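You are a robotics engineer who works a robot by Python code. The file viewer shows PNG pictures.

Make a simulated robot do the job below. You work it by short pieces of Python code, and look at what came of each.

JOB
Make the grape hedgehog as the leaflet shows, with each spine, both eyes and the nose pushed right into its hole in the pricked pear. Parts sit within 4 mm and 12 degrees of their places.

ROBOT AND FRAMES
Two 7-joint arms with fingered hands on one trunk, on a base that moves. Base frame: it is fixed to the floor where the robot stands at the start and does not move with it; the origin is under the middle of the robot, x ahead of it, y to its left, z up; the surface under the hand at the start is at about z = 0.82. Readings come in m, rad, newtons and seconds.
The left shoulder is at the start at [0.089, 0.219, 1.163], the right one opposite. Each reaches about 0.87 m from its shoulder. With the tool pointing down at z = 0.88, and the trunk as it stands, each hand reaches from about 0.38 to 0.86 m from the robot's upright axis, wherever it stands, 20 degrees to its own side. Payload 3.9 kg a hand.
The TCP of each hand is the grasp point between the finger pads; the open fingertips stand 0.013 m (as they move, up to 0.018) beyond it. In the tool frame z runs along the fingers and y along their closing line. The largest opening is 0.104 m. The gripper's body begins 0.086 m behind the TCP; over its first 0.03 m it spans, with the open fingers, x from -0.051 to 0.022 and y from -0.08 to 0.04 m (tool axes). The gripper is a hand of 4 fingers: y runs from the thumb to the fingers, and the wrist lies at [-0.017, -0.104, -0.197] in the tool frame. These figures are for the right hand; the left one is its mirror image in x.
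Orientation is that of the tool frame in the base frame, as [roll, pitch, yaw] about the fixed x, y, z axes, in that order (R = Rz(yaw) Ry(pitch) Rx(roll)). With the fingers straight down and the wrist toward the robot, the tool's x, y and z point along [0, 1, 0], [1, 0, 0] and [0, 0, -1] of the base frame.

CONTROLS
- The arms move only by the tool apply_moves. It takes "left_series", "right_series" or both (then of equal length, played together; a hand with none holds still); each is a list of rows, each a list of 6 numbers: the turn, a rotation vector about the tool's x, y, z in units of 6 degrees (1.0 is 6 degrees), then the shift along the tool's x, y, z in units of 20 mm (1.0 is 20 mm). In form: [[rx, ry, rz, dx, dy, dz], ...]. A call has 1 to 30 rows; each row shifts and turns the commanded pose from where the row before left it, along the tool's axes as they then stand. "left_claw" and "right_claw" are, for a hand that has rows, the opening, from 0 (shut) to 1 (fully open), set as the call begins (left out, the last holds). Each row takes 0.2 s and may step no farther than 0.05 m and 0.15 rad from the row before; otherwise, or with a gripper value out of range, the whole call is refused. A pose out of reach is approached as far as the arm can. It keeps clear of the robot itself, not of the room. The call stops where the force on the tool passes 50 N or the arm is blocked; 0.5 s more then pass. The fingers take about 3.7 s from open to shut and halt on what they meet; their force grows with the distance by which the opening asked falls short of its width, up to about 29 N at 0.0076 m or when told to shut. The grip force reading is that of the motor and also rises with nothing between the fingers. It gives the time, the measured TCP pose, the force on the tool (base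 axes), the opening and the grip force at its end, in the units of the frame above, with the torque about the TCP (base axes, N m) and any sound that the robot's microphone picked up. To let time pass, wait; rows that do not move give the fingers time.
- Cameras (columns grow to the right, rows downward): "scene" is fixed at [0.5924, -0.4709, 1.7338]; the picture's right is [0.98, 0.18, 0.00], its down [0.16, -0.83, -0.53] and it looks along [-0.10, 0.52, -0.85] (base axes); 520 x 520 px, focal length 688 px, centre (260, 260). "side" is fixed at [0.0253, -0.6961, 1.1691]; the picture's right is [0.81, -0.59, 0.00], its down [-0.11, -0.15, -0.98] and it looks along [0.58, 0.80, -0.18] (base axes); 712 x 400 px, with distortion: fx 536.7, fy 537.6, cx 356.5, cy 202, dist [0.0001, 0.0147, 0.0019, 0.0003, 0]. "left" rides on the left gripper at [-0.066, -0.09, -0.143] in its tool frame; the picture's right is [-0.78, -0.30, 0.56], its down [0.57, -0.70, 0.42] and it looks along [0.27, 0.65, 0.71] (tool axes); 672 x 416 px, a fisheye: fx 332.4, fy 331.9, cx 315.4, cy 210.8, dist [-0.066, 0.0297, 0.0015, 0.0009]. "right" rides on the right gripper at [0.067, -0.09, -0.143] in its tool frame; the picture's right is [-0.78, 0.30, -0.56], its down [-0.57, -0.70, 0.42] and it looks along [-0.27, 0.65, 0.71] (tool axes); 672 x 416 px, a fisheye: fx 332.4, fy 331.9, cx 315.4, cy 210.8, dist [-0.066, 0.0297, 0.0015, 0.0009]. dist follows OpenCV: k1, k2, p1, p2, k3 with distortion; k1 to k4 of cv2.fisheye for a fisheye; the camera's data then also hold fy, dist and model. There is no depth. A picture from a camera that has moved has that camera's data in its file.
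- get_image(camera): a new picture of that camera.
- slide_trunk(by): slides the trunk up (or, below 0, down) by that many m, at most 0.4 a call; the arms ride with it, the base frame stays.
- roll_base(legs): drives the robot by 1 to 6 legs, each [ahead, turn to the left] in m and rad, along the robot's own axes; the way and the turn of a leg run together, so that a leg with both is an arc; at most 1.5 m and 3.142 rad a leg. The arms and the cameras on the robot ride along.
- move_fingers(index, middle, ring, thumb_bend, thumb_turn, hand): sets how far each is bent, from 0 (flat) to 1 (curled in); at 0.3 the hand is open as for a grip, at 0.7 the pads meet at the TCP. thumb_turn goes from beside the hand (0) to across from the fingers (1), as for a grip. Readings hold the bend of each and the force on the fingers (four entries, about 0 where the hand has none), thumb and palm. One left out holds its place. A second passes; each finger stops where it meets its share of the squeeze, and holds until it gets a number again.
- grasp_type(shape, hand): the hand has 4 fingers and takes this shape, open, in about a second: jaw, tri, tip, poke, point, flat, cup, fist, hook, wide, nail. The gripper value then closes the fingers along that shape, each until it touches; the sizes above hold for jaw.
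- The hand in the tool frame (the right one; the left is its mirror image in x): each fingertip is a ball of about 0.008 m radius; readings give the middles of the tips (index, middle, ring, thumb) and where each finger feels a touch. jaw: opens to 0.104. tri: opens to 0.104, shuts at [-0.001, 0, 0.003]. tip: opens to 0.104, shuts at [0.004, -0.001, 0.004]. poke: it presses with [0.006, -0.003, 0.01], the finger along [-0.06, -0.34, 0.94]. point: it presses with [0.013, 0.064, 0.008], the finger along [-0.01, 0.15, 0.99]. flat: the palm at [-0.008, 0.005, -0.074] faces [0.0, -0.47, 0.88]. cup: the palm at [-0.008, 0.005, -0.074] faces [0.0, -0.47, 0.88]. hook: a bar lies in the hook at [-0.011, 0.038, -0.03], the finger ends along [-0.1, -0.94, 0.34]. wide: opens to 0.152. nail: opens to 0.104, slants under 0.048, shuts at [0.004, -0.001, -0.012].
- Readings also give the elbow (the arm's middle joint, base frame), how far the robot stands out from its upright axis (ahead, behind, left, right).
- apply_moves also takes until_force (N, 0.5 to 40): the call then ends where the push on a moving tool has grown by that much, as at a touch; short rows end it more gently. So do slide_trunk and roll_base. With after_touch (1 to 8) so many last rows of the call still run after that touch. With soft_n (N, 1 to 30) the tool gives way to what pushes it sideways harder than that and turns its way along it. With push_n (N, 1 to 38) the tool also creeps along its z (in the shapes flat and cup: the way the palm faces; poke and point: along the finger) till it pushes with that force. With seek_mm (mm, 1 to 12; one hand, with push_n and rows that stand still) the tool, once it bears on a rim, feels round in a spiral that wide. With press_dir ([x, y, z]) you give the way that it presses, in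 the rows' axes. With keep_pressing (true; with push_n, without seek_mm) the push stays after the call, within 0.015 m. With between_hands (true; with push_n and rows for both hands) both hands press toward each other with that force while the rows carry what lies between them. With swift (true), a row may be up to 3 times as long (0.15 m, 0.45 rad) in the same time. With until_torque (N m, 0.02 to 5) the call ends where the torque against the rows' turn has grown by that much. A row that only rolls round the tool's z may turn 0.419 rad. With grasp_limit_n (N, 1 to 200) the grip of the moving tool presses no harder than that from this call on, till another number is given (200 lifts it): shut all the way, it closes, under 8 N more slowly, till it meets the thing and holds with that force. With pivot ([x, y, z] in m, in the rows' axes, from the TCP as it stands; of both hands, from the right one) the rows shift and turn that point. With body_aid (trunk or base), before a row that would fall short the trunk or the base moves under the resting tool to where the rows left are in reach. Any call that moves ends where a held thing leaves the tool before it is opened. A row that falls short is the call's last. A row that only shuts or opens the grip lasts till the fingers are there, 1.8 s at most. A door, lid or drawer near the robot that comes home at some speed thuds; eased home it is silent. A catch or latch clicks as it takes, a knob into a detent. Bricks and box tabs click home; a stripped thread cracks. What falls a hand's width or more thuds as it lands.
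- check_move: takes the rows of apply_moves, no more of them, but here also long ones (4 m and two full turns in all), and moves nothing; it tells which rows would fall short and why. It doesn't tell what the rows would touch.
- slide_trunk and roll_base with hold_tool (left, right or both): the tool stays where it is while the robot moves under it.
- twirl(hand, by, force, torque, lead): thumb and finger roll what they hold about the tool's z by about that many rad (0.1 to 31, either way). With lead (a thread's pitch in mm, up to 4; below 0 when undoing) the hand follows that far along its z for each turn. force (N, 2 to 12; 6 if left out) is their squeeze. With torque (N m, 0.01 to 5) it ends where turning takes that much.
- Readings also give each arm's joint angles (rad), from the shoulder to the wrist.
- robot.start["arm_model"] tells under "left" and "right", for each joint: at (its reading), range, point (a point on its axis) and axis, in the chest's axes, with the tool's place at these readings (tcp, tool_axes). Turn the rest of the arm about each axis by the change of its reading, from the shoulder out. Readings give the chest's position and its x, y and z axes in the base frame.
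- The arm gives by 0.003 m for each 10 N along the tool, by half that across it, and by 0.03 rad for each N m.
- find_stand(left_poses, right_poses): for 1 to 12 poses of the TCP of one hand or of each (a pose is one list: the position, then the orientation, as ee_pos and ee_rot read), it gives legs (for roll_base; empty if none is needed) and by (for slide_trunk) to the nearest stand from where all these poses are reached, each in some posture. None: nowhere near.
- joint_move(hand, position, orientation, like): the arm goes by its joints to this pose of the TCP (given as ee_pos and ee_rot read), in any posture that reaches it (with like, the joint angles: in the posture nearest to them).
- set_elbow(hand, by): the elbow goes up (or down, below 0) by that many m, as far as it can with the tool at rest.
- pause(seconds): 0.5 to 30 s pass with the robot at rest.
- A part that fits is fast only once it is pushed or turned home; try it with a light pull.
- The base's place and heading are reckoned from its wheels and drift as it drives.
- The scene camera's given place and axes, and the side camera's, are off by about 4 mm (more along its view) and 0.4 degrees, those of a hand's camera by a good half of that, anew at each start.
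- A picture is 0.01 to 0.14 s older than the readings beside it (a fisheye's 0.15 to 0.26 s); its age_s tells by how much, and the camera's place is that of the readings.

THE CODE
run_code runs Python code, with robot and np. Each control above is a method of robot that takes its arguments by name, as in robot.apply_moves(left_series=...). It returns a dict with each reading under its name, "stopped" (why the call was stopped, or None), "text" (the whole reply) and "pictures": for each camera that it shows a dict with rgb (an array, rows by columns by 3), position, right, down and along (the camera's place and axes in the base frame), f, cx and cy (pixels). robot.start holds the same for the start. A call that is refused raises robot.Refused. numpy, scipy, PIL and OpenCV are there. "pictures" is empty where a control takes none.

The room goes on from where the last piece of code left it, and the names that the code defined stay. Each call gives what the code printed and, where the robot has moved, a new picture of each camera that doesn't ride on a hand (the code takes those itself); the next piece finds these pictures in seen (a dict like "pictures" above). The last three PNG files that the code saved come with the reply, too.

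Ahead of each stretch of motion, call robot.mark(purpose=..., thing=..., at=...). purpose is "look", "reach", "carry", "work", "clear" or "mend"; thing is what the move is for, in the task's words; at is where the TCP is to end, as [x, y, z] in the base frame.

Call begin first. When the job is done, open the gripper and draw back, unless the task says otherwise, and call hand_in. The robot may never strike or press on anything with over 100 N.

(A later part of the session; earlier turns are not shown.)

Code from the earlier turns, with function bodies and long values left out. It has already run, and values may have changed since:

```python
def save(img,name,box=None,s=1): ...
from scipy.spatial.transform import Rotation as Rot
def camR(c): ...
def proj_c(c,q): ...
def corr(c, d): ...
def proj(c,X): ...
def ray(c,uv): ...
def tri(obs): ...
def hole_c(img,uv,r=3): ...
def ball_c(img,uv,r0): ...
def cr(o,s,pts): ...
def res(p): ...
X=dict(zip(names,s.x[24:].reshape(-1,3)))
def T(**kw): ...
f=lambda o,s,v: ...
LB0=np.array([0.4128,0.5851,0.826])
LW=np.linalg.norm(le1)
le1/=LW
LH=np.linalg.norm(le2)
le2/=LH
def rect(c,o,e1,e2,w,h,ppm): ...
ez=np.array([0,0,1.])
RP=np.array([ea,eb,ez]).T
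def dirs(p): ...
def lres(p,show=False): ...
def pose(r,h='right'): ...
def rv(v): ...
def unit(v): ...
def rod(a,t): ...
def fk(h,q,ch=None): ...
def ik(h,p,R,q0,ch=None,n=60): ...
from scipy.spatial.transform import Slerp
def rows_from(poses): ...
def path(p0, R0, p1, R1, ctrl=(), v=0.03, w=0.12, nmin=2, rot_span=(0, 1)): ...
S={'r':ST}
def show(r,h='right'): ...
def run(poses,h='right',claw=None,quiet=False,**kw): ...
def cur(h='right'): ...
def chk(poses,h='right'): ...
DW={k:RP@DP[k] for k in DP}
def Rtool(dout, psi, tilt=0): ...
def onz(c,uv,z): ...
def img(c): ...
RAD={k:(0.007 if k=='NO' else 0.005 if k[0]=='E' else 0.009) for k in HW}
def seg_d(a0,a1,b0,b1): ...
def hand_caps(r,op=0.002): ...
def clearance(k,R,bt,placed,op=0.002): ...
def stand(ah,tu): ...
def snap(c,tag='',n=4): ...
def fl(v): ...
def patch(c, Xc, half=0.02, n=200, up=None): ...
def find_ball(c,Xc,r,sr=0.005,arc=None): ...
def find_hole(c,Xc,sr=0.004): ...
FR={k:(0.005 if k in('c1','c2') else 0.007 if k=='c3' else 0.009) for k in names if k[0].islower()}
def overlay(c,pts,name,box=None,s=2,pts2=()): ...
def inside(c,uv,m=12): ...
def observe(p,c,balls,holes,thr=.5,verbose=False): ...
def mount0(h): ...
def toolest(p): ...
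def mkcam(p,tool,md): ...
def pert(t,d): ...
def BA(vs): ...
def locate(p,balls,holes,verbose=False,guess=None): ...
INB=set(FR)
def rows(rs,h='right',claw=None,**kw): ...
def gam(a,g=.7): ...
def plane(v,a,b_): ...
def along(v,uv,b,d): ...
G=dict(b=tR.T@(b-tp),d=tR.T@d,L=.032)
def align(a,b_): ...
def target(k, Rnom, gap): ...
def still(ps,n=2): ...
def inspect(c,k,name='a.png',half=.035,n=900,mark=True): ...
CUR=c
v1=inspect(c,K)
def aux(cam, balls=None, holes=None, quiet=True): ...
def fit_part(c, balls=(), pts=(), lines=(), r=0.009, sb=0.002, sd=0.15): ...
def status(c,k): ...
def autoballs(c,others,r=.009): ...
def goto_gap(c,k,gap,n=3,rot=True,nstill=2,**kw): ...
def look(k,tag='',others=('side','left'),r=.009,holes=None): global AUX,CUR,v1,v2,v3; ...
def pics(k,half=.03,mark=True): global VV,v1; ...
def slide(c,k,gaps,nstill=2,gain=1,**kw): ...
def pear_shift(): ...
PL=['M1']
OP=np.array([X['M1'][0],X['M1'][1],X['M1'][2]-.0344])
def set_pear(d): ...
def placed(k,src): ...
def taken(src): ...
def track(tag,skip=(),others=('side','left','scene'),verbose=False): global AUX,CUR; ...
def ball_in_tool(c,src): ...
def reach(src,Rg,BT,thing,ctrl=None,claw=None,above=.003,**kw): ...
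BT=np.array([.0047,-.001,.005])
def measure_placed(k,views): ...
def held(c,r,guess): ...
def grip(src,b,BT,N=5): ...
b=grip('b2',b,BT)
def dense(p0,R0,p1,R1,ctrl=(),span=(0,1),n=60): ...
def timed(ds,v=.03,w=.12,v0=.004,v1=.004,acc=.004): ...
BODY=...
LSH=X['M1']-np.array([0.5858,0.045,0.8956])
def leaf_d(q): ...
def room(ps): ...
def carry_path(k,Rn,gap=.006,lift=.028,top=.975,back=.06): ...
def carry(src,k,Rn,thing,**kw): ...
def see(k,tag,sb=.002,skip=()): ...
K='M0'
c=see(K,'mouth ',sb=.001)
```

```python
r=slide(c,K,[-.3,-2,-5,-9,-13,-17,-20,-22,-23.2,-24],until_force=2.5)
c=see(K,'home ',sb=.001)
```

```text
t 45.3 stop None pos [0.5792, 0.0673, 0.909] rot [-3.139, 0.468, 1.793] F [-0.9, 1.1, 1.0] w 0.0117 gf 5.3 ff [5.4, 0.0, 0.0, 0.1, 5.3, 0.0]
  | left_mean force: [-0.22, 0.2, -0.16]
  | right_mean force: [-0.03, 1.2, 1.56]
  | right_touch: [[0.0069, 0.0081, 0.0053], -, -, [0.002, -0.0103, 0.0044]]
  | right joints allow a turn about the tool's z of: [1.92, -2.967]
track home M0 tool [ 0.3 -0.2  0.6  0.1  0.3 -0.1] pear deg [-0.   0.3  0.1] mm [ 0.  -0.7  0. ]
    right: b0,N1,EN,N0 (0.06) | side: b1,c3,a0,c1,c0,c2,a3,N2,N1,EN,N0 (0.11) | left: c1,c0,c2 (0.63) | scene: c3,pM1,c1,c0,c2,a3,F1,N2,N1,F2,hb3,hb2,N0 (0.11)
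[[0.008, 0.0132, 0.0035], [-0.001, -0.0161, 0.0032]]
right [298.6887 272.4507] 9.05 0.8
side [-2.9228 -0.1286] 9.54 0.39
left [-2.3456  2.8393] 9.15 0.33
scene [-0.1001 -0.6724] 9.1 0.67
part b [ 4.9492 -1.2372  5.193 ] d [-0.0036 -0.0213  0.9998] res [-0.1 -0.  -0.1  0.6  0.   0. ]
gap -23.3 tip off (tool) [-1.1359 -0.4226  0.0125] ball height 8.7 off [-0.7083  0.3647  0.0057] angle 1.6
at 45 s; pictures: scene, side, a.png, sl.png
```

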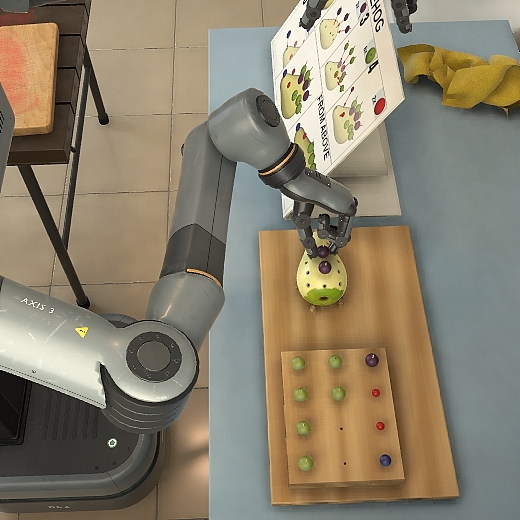

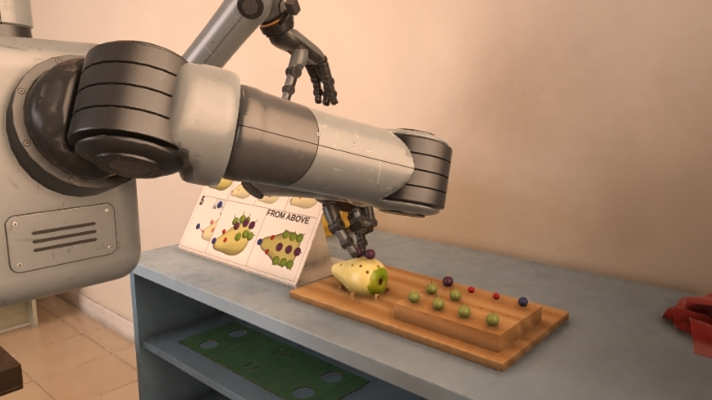

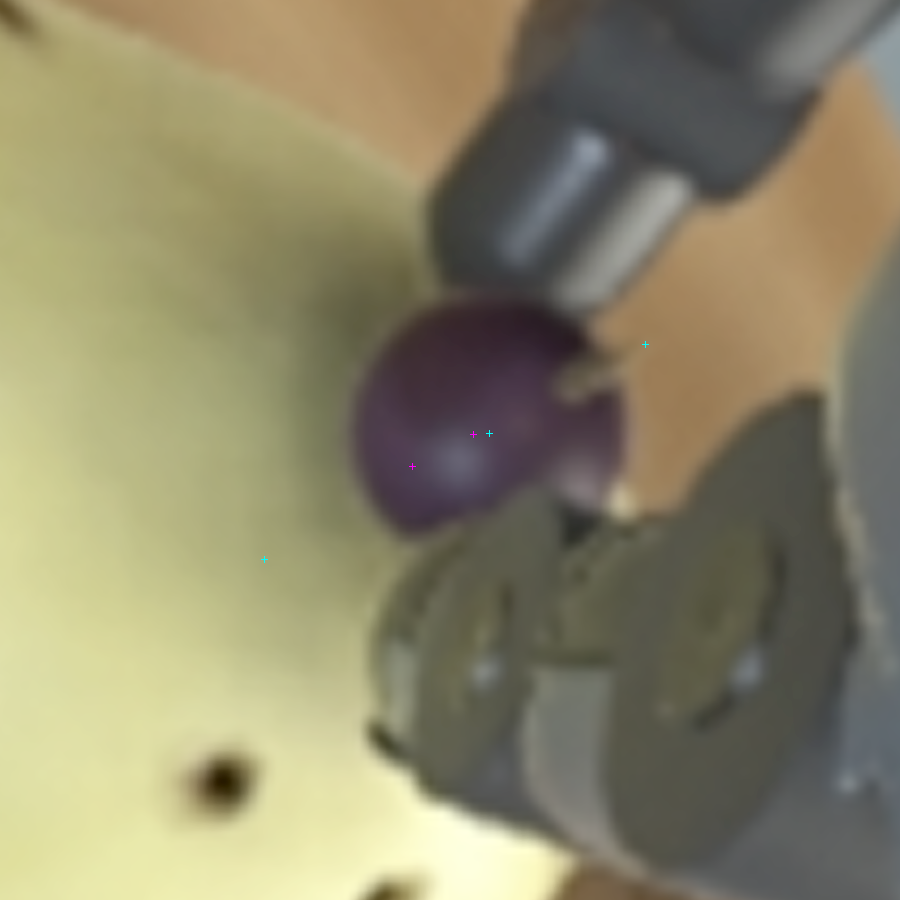

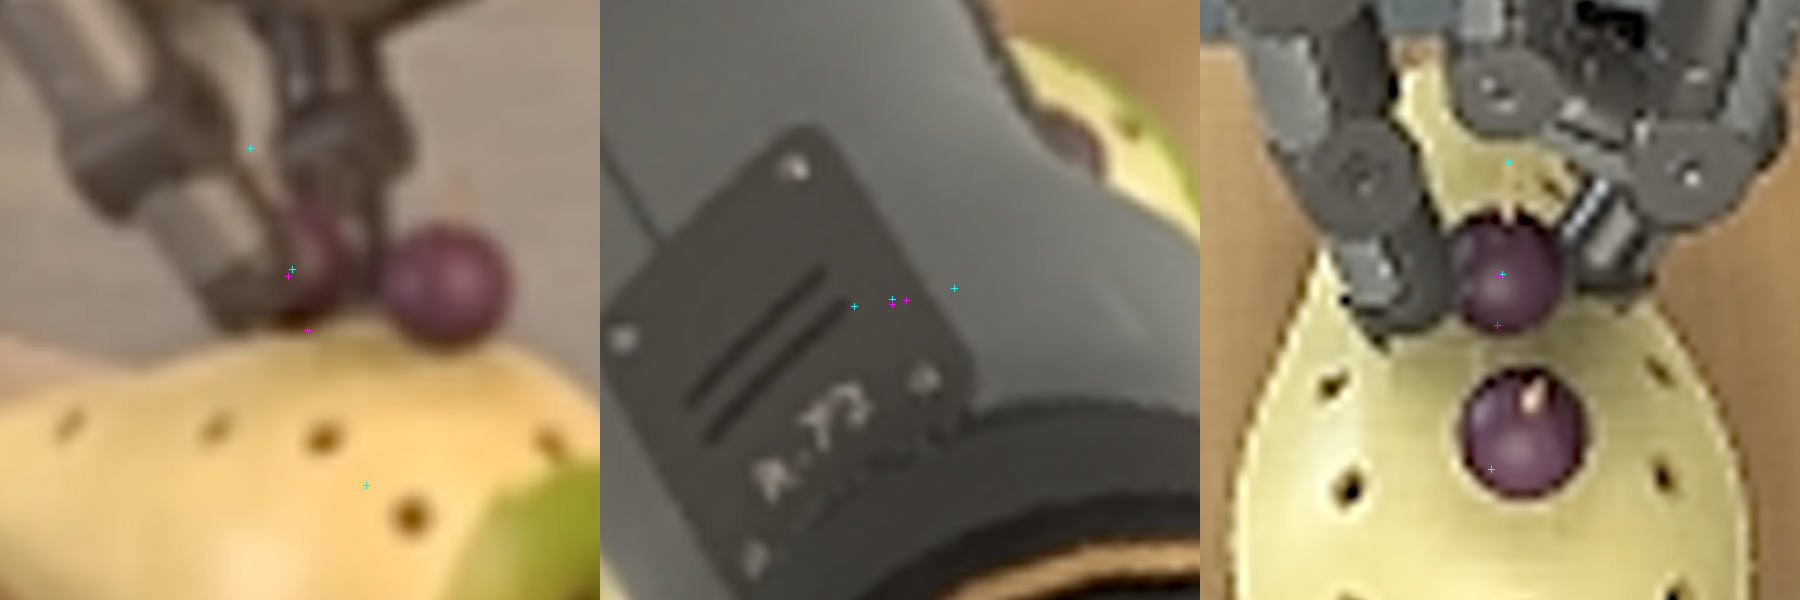

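```python
def release(k,src,thing,claw=.26,back=.028):
    tp,tR=CUR['T'];p1=tp+DW[k]*back
    robot.mark(purpose='clear',thing=thing,at=fl(p1))
    ps=[(tp,tR)]+timed(dense(tp,tR,p1,tR,n=5),v0=.003,v1=.009)
    r=run(ps,claw=claw);print(r['right_fingertips']);CUR['T']=(p1,tR);placed(k,src)
def reach(src,Rg,BT,thing,out=ez,claw=None,above=.002,top=.965):
    tp,tR=CUR['T'];pg=X[src]-Rg@BT;p1=pg+ez*above;p2=p1+ez*.018
    ps=timed(dense(tp,tR,p2,Rg,[tp+out*.02+ez*max(0,top-tp[2]-.01),np.r_[p1[:2],top]],span=(.1,.9))+dense(p2,Rg,p1,Rg,n=5)[1:],v0=.008)
    t=chk(ps);print(len(ps),room(ps)[0],t.split('\nright fingertips')[0]);assert t.startswith('every row') and room(ps)[1]>.002
    robot.mark(purpose='reach',thing=thing,at=fl(pg));r=run(still(ps),claw=claw);print('elbow',r['right_elbow'],r['right_joint angles'])
    c=track('at '+src,skip=[src]);b=ball_in_tool(c,src);tp,tR=c['T']
    overlay(dict(c,rgb=gam(c['rgb'])),proj(c,np.array([X[src],tp+tR@BT])),'a.png',(240,200,380,340),4);pear_pic();return b
def pear_pic():
    save(np.hstack([patch(v,OP+RP@np.array([-.025,0,.02]),.075,600)['rgb'] for v in AUX]),'pear.png')
release('M0','b2','purple grape spine')
b=reach('c0',Rtool(ez,0),BT,'purple grape spine',out=DW['M0'])
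measure_placed('M0',AUX+[CUR]);measure_placed('M1',AUX+[CUR])
```

```text
t 47.7 stop None pos [0.5751, 0.0803, 0.9359] rot [-3.137, 0.468, 1.794] F [-0.1, -0.1, 0.3] w 0.0245 gf 0.0 ff [0.0, 0.0, 0.0, 0.0, 0.1, 0.1]
  | right joints allow a turn about the tool's z of: [1.745, -2.793]
[[0.009, 0.0215, 0.0051], [-0.0115, -0.0044, -0.0459], [-0.0298, -0.007, -0.0548], [0.0009, -0.0221, 0.0039]]
15 leaflet 44 left hand 45 board 31 every row is in reach
t 51.0 stop None pos [0.6664, -0.0736, 0.8768] rot [-3.141, -0.004, 1.796] F [-0.4, 0.0, 0.8] w 0.0245 gf 0.1 ff [0.0, 0.0, 0.0, 0.1, 0.1, 0.0]
  | left_mean force: [0.13, -0.39, -0.24]
  | right_mean force: [0.2, 0.03, -0.02]
  | right joints allow a turn about the tool's z of: [2.094, -3.491]
elbow [0.3496, -0.3889, 1.0853] [0.777, 1.155, -0.963, 1.951, 0.726, -1.1, 1.068]
track at c0 tool [-4.5 -2.   1.4  0.5 -0.2 -0.8] pear deg [ 0.2 -0.   0. ] mm [ 0.5 -0.7  0.4]
    right: b1,c3,pM1,c2,b0,F1,N2,hb2,N1 (0.12) | side: b1,c3,pM1,c1,c2,a3,N2,EN,N0,N1 (0.11) | left: pM1,b0,F1,F0,EF,EN,N0,N1 (0.82) | scene: c3,pM1,c1,c2,F1,hb2,hb3,EN (0.08)
ball in tool [ 3.7  -0.02  6.98] map [ 3.75 -0.09  7.05] 0.78
M0 ['side', 'left', 'scene'] height 9.2 lateral [0.6 0.3 0.3] res [-0.  -0.  -0.1 -0.  -0.1  0.1]
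M1 ['side', 'left', 'scene', 'right'] height 9.4 lateral [-0.1  0.8  0. ] res [-0.  -0.3 -0.2  0.   0.   0.1  0.   0.1]
at 51 s; pictures: scene, side, a.png, pear.png
```

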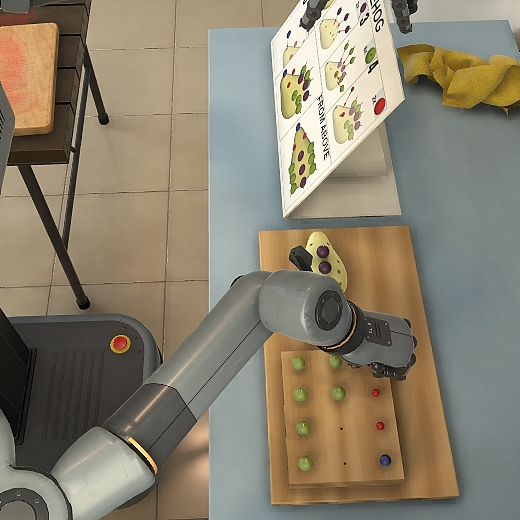

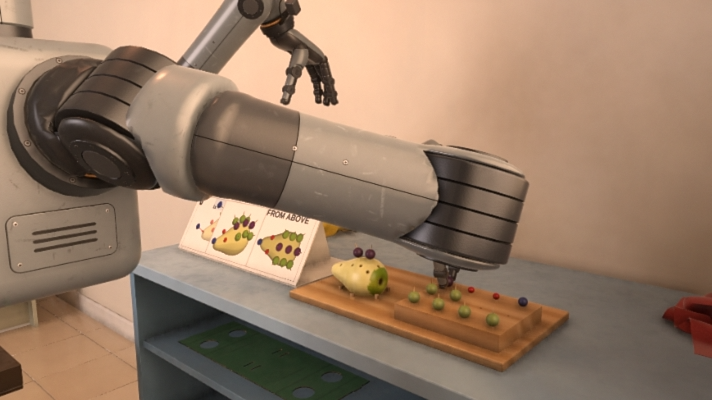

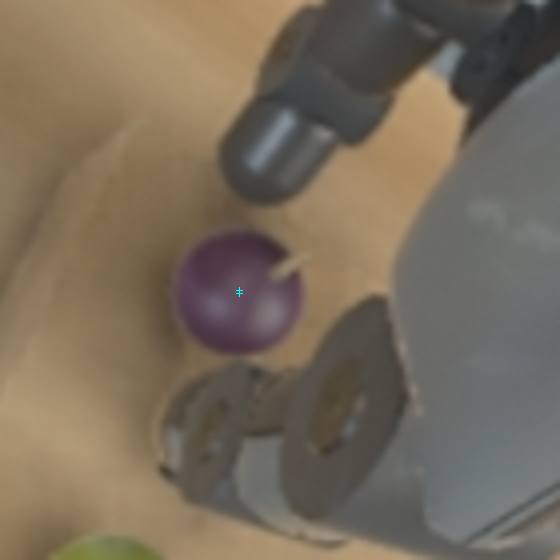

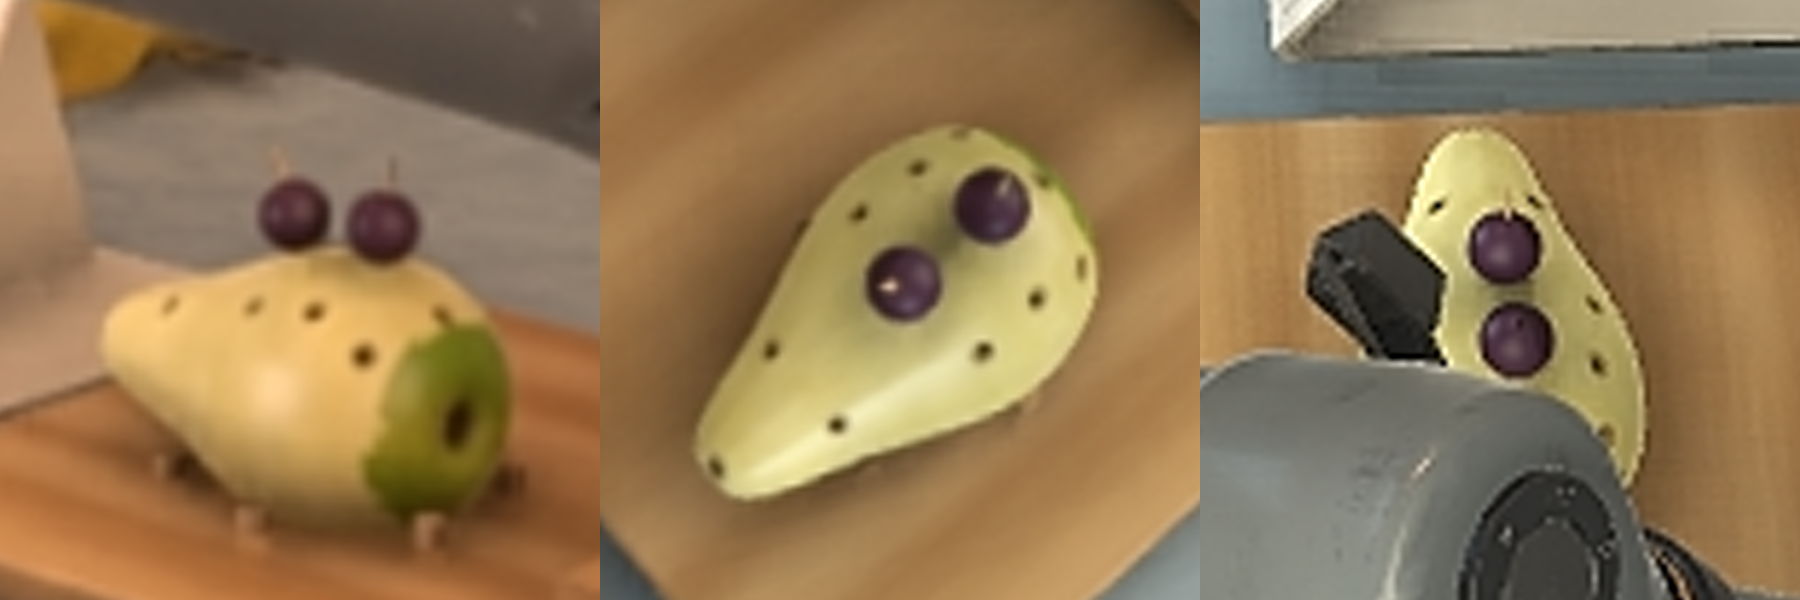

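```python
BT=np.array([.0044,-.001,.005])
b=grip('c0',b,BT)
assert np.linalg.norm(b-BT)<.0022 and S['r']['right_finger_force']>3
G.update(b=b,d=np.array([0,0,1.]),L=.032)
K='M2';c=carry('c0',K,Rtool(DW[K],0),'purple grape spine');print(S['r']['right_elbow'])
```

```text
t 52.5 stop None pos [0.67, -0.076, 0.8745] rot [-3.141, -0.004, 1.796] F [0.8, -0.3, -0.3] w 0.0109 gf 4.9 ff [5.3, 0.0, 0.0, 0.0, 5.3, 0.0]
  | left_mean force: [-0.05, 0.02, -0.05]
  | right_mean force: [-0.01, 0.08, 0.06]
  | right_touch: [[0.0067, 0.0076, 0.0053], -, -, [0.0013, -0.0095, 0.0039]]
  | right joints allow a turn about the tool's z of: [2.094, -2.793]
track grip c0 tool [ 2.1  0.5  1.  -0.3  0.5 -1. ] pear deg [ 0.3 -0.1 -0.1] mm [ 0.8 -0.4  0.3]
    right: b1,c3,pM1,c2,b0,F1,N2,hb2 (0.08)
held px [300.519  272.6966] b [ 4.01 -0.95  4.81] 0.71 tips [[0.0084, 0.0125, 0.0049], [-0.0003, -0.0162, 0.0031]]
17 leaflet 181 left hand 224 board 28 pick to others 19 every row is in reach
t 56.2 stop None pos [0.5946, -0.0103, 0.9153] rot [3.138, -0.776, 1.796] F [-0.2, 0.0, 0.0] w 0.0132 gf 4.8 ff [5.7, 0.1, 0.1, 0.0, 5.6, 0.0]
  | left_mean force: [0.23, 0.15, -0.22]
  | right_mean force: [0.34, 0.26, -0.69]
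  | right_touch: [[0.0069, 0.0076, 0.0048], -, -, [0.0023, -0.01, 0.0034]]
  | right joints allow a turn about the tool's z of: [2.269, -0.175]
  drop c2 [-5.  -3.9]  drop hc0 [ 4.5 -6.3]track pre M2 tool [-1.  -0.3  1.2  0.8 -0.2 -1.1] pear deg [ 0.3 -0.   0.1] mm [ 0.3 -0.6  0.1]
    right: pM1,pM0,a0,b0,N2,N1,EN,N0 (0.12) | side: c3 (0.01) | left: pM1,pM0,c2,F1,N1,F0,EF,EN,N0 (0.85) | scene: c3,pM1,pM0,c1,c2,a3,F1,N2,N1,hb3,hc0,hb2,EN,N0 (0.11)
[[0.0074, 0.0123, 0.004], [0.0003, -0.0168, 0.0026]]
right [299.4396 272.9009] 9.27 0.71
side [2.5404 1.3134] 7.86 0.31
left [0.3161 0.4949] 9.05 0.69
scene [-0.7691 -0.2398] 9.17 0.72
part b [ 4.694  -1.68    4.4996] d [0. 0. 1.] res [ 0.1 -0.2 -0.1  0.1  0.3 -0.1 -0.4  0.4  0.2]
gap 6.4 tip off (tool) [ 0.3794 -1.3416 -0.0048] ball height 38.4 off [ 0.7954 -1.3381 -0.0102] angle 0.7
[0.2871, -0.4364, 1.0652]
at 56 s; pictures: scene, side, a.png, sl.png
```

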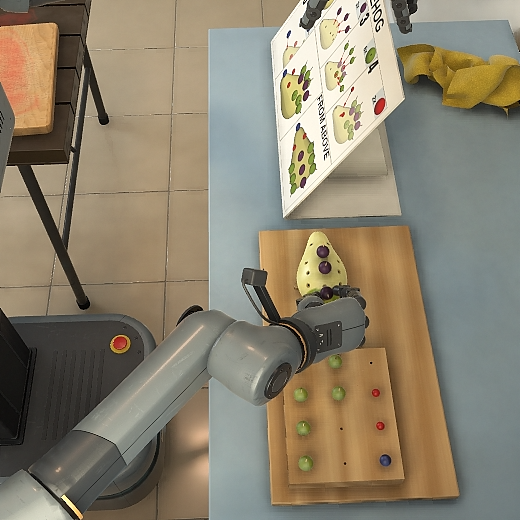

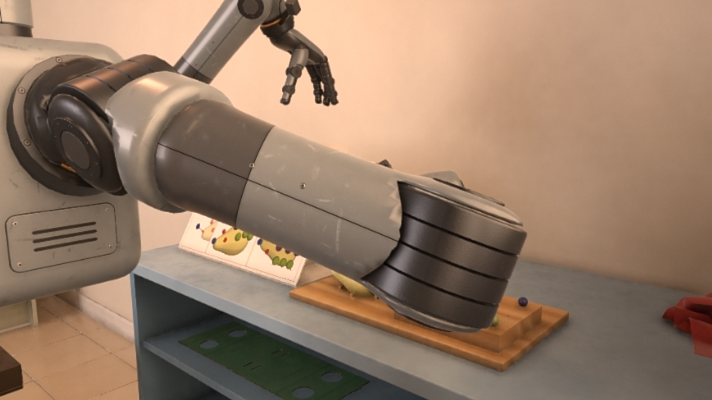

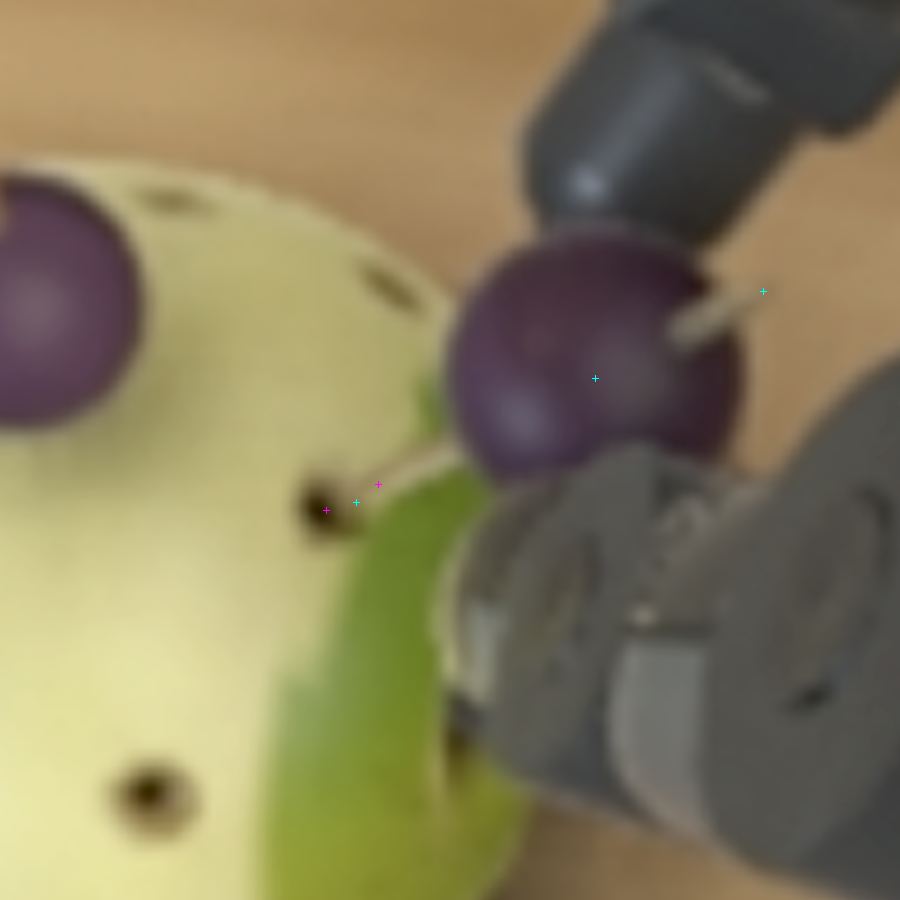

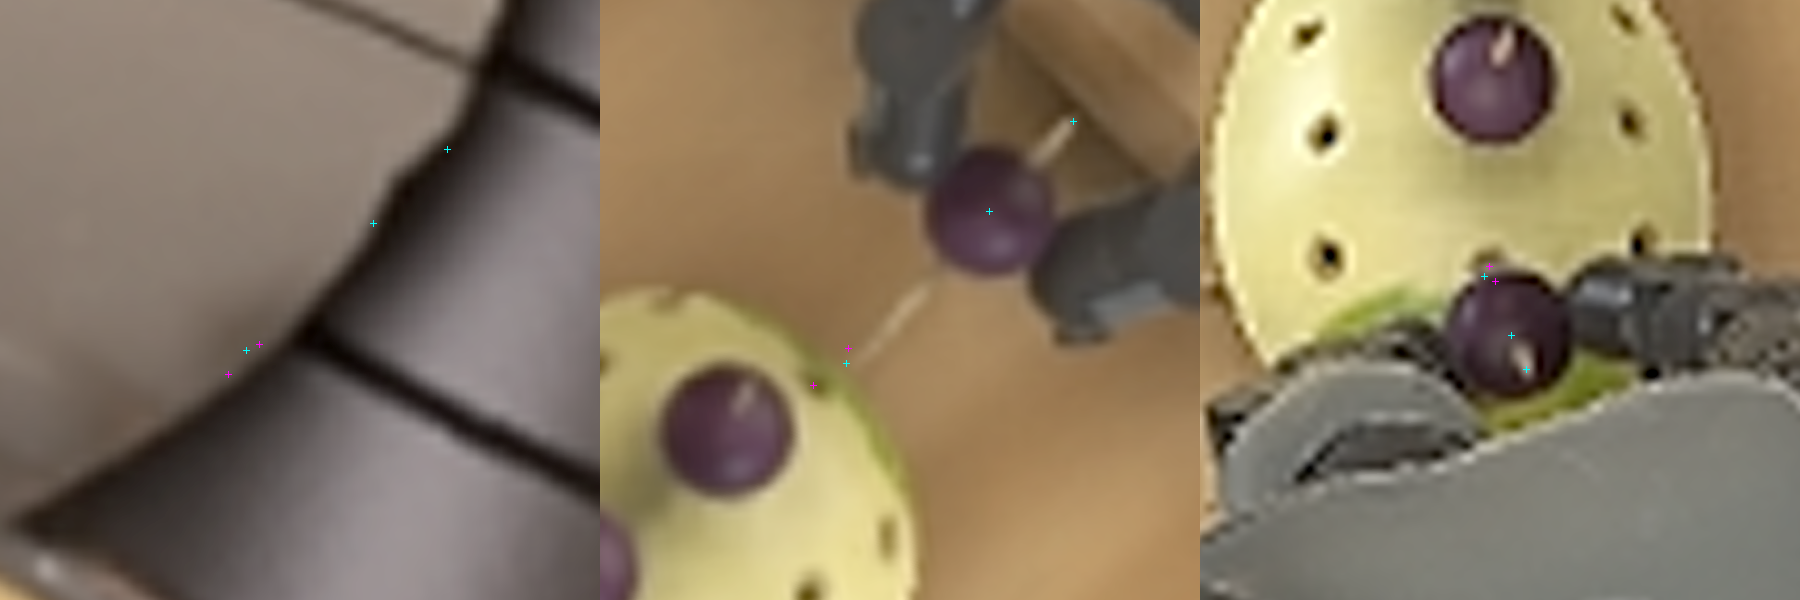

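```python
print(S['r']['right_joint angles'])
fit_part(c,autoballs(c,AUX[1:]),[(v1,(765,290),-.018,.5),(VV[2],(326,368),-.017,.6)],[(v1,(400,481),.3),(v1,(440,459),.3),(VV[1],(275,342),.4),(VV[1],(320,295),.4),(VV[1],(466,126),.4)]);status(c,K)
robot.mark(purpose='work',thing='purple grape spine',at=fl(target(K,c['T'][1],-.0225)[0]))
r=goto_gap(c,K,0,n=3,rot=False);c=see(K,'mouth ',sb=.001)
```

```text
[0.389, 1.26, -0.653, 2.145, 1.04, -0.543, 1.213]
right [299.4297 272.9626] 9.23 0.71
left [0.0095 0.1109] 9.01 0.69
scene [-0.2529  0.1509] 9.15 0.7
part b [ 4.8238 -1.9011  4.2731] d [ 0.0149 -0.0287  0.9995] res [-0.1 -0.4 -0.3  0.6 -0.   0.1 -0.4  0.1  0.1  0.1  0.5  0.3  0.1  0.3  0.2  0.   0.2 -0.1 -0.9  0. ]
gap 6.7 tip off (tool) [ 0.9895 -2.4808 -0.0126] ball height 38.6 off [ 0.9282 -1.5591 -0.0119] angle 1.7
t 57.3 stop None pos [0.5971, -0.0061, 0.9094] rot [3.138, -0.776, 1.796] F [0.9, -0.2, -0.7] w 0.0132 gf 4.7 ff [5.8, 0.0, 0.1, 0.0, 5.7, 0.0]
  | left_mean force: [0.34, 0.11, 0.18]
  | right_mean force: [0.25, -0.25, -0.93]
  | right_touch: [[0.0077, 0.0077, 0.0051], -, -, [0.002, -0.0103, 0.0043]]
  | right joints allow a turn about the tool's z of: [2.269, -0.175]
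track mouth M2 tool [-0.8 -1.   0.2  0.5  0.7 -0.5] pear deg [ 0.2 -0.   0.1] mm [ 0.2 -0.6  0. ]
    right: pM1,pM0,a0,b0,N2,N1,EN,N0 (0.07) | side: c3 (0.00) | left: pM1,pM0,c2,F1,N1,F0,EF,EN,N0 (0.80) | scene: c3,pM1,pM0,c1,c2,a3,F1,N2,N1,hb3,hc0,hb2,EN,N0 (0.11)
[[0.0074, 0.0123, 0.004], [0.0003, -0.0168, 0.0026]]
right [299.3921 273.0105] 9.22 0.73
side [-2.0504  1.3106] 8.81 0.33
left [-0.0864 -0.0847] 9.13 0.66
scene [ 0.4512 -0.2956] 9.06 0.61
part b [ 4.7575 -1.7624  4.3862] d [ 0.0149 -0.0287  0.9995] res [-0.1  0.2  0.  -0.1 -0.1  0.   0.7 -0.5 -0.3]
gap -0.8 tip off (tool) [ 0.2882  0.4619 -0.0032] ball height 31.2 off [ 0.2349  1.337  -0.0013] angle 1.6
at 57 s; pictures: scene, side, a.png, sl.png
```

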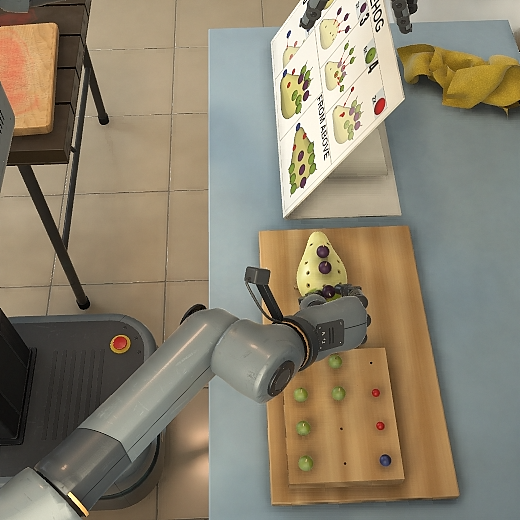

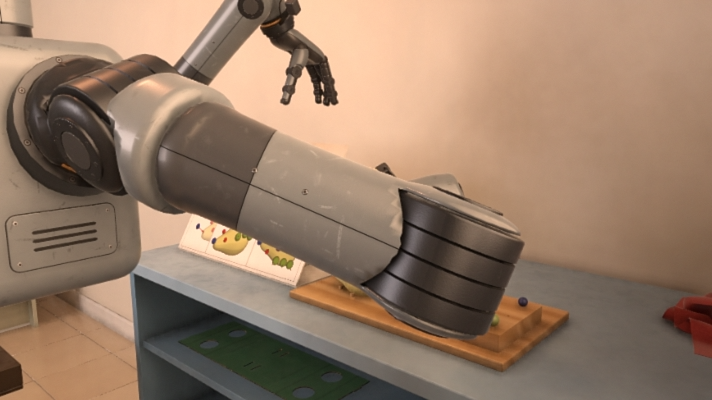

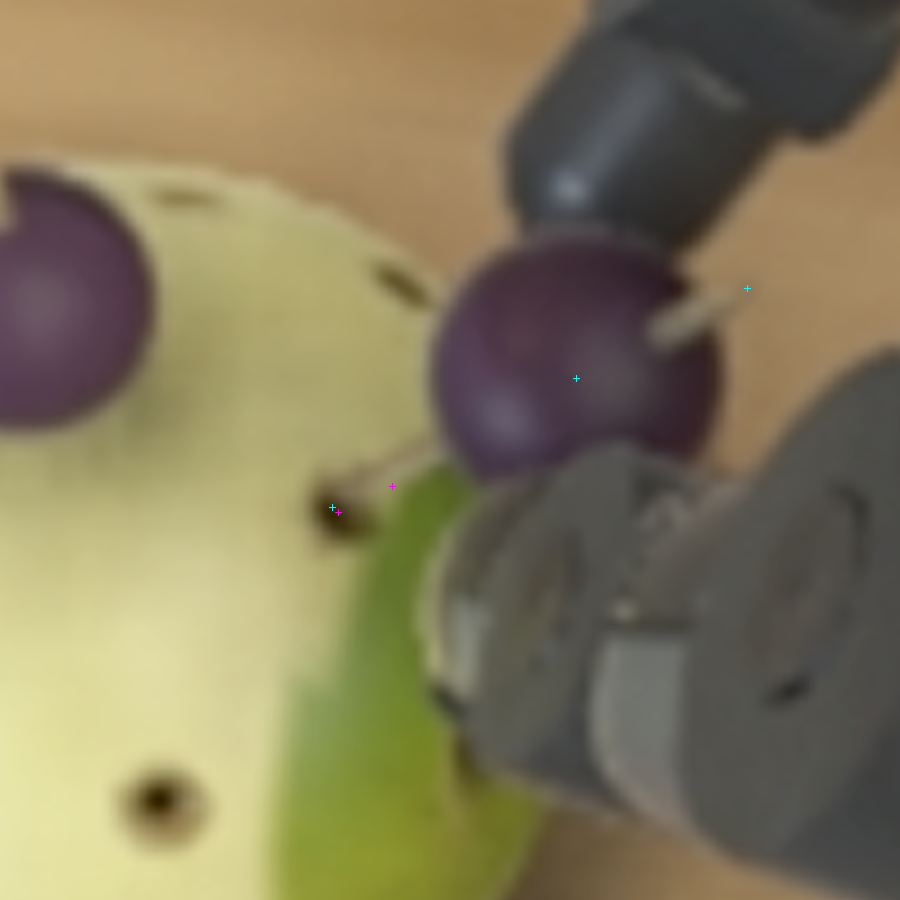

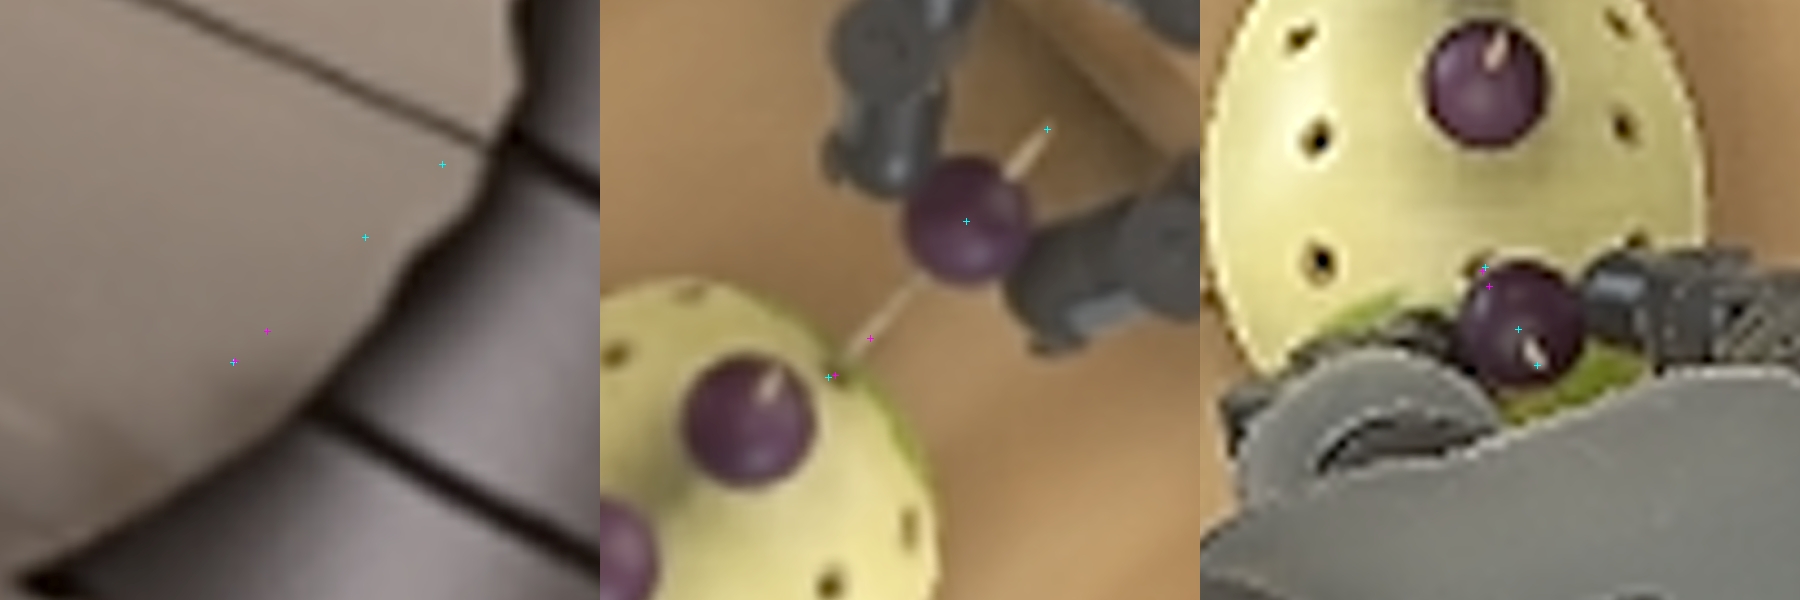

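```python
r=slide(c,K,[-2,-5,-9,-13,-17,-20,-22,-23.2,-23.8],until_force=2.5)
c=see(K,'home ',sb=.001)
```

```text
t 59.7 stop None pos [0.5931, 0.0096, 0.8927] rot [3.138, -0.776, 1.796] F [0.1, -0.2, 0.7] w 0.0132 gf 5.2 ff [5.9, 0.0, 0.0, 0.0, 5.9, 0.0]
  | left_mean force: [0.19, 0.05, 0.58]
  | right_mean force: [0.11, -0.86, 0.73]
  | right_touch: [[0.0072, 0.007, 0.0035], -, -, [0.0021, -0.0108, 0.004]]
  | right joints allow a turn about the tool's z of: [2.269, -0.349]
track home M2 tool [-1.3  0.4 -0.   0.5  1.  -0.2] pear deg [ 0.2 -0.2  0.7] mm [ 0.3 -0.2  0.1]
    right: pM1,pM0,a0,N2,N1,EN,N0 (0.21) | side: c3 (0.01) | left: pM1,pM0,c2,F1,N1,F0,EF,EN,N0 (0.78) | scene: c3,pM1,pM0,c1,c2,a3,F1,N2,N1,hb3,hc0,hb2,EN,N0 (0.17)
[[0.0074, 0.0123, 0.004], [0.0003, -0.0168, 0.0026]]
right [299.1188 273.4693] 9.12 0.83
side [ 1.786  -2.7185] 9.44 0.36
left [ 0.4571 -0.1321] 8.71 0.59
scene [-0.0168 -0.0158] 9.01 0.57
part b [ 4.8763 -2.2412  4.1021] d [ 0.0149 -0.0287  0.9995] res [ 0.1  0.3  0.2 -0.9 -0.6 -0.   0.1 -0.5 -0.3]
gap -23.0 tip off (tool) [-0.3821 -0.3124  0.0016] ball height 9.0 off [-0.5021  0.3341  0.0084] angle 1.2
at 60 s; pictures: scene, side, a.png, sl.png
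```

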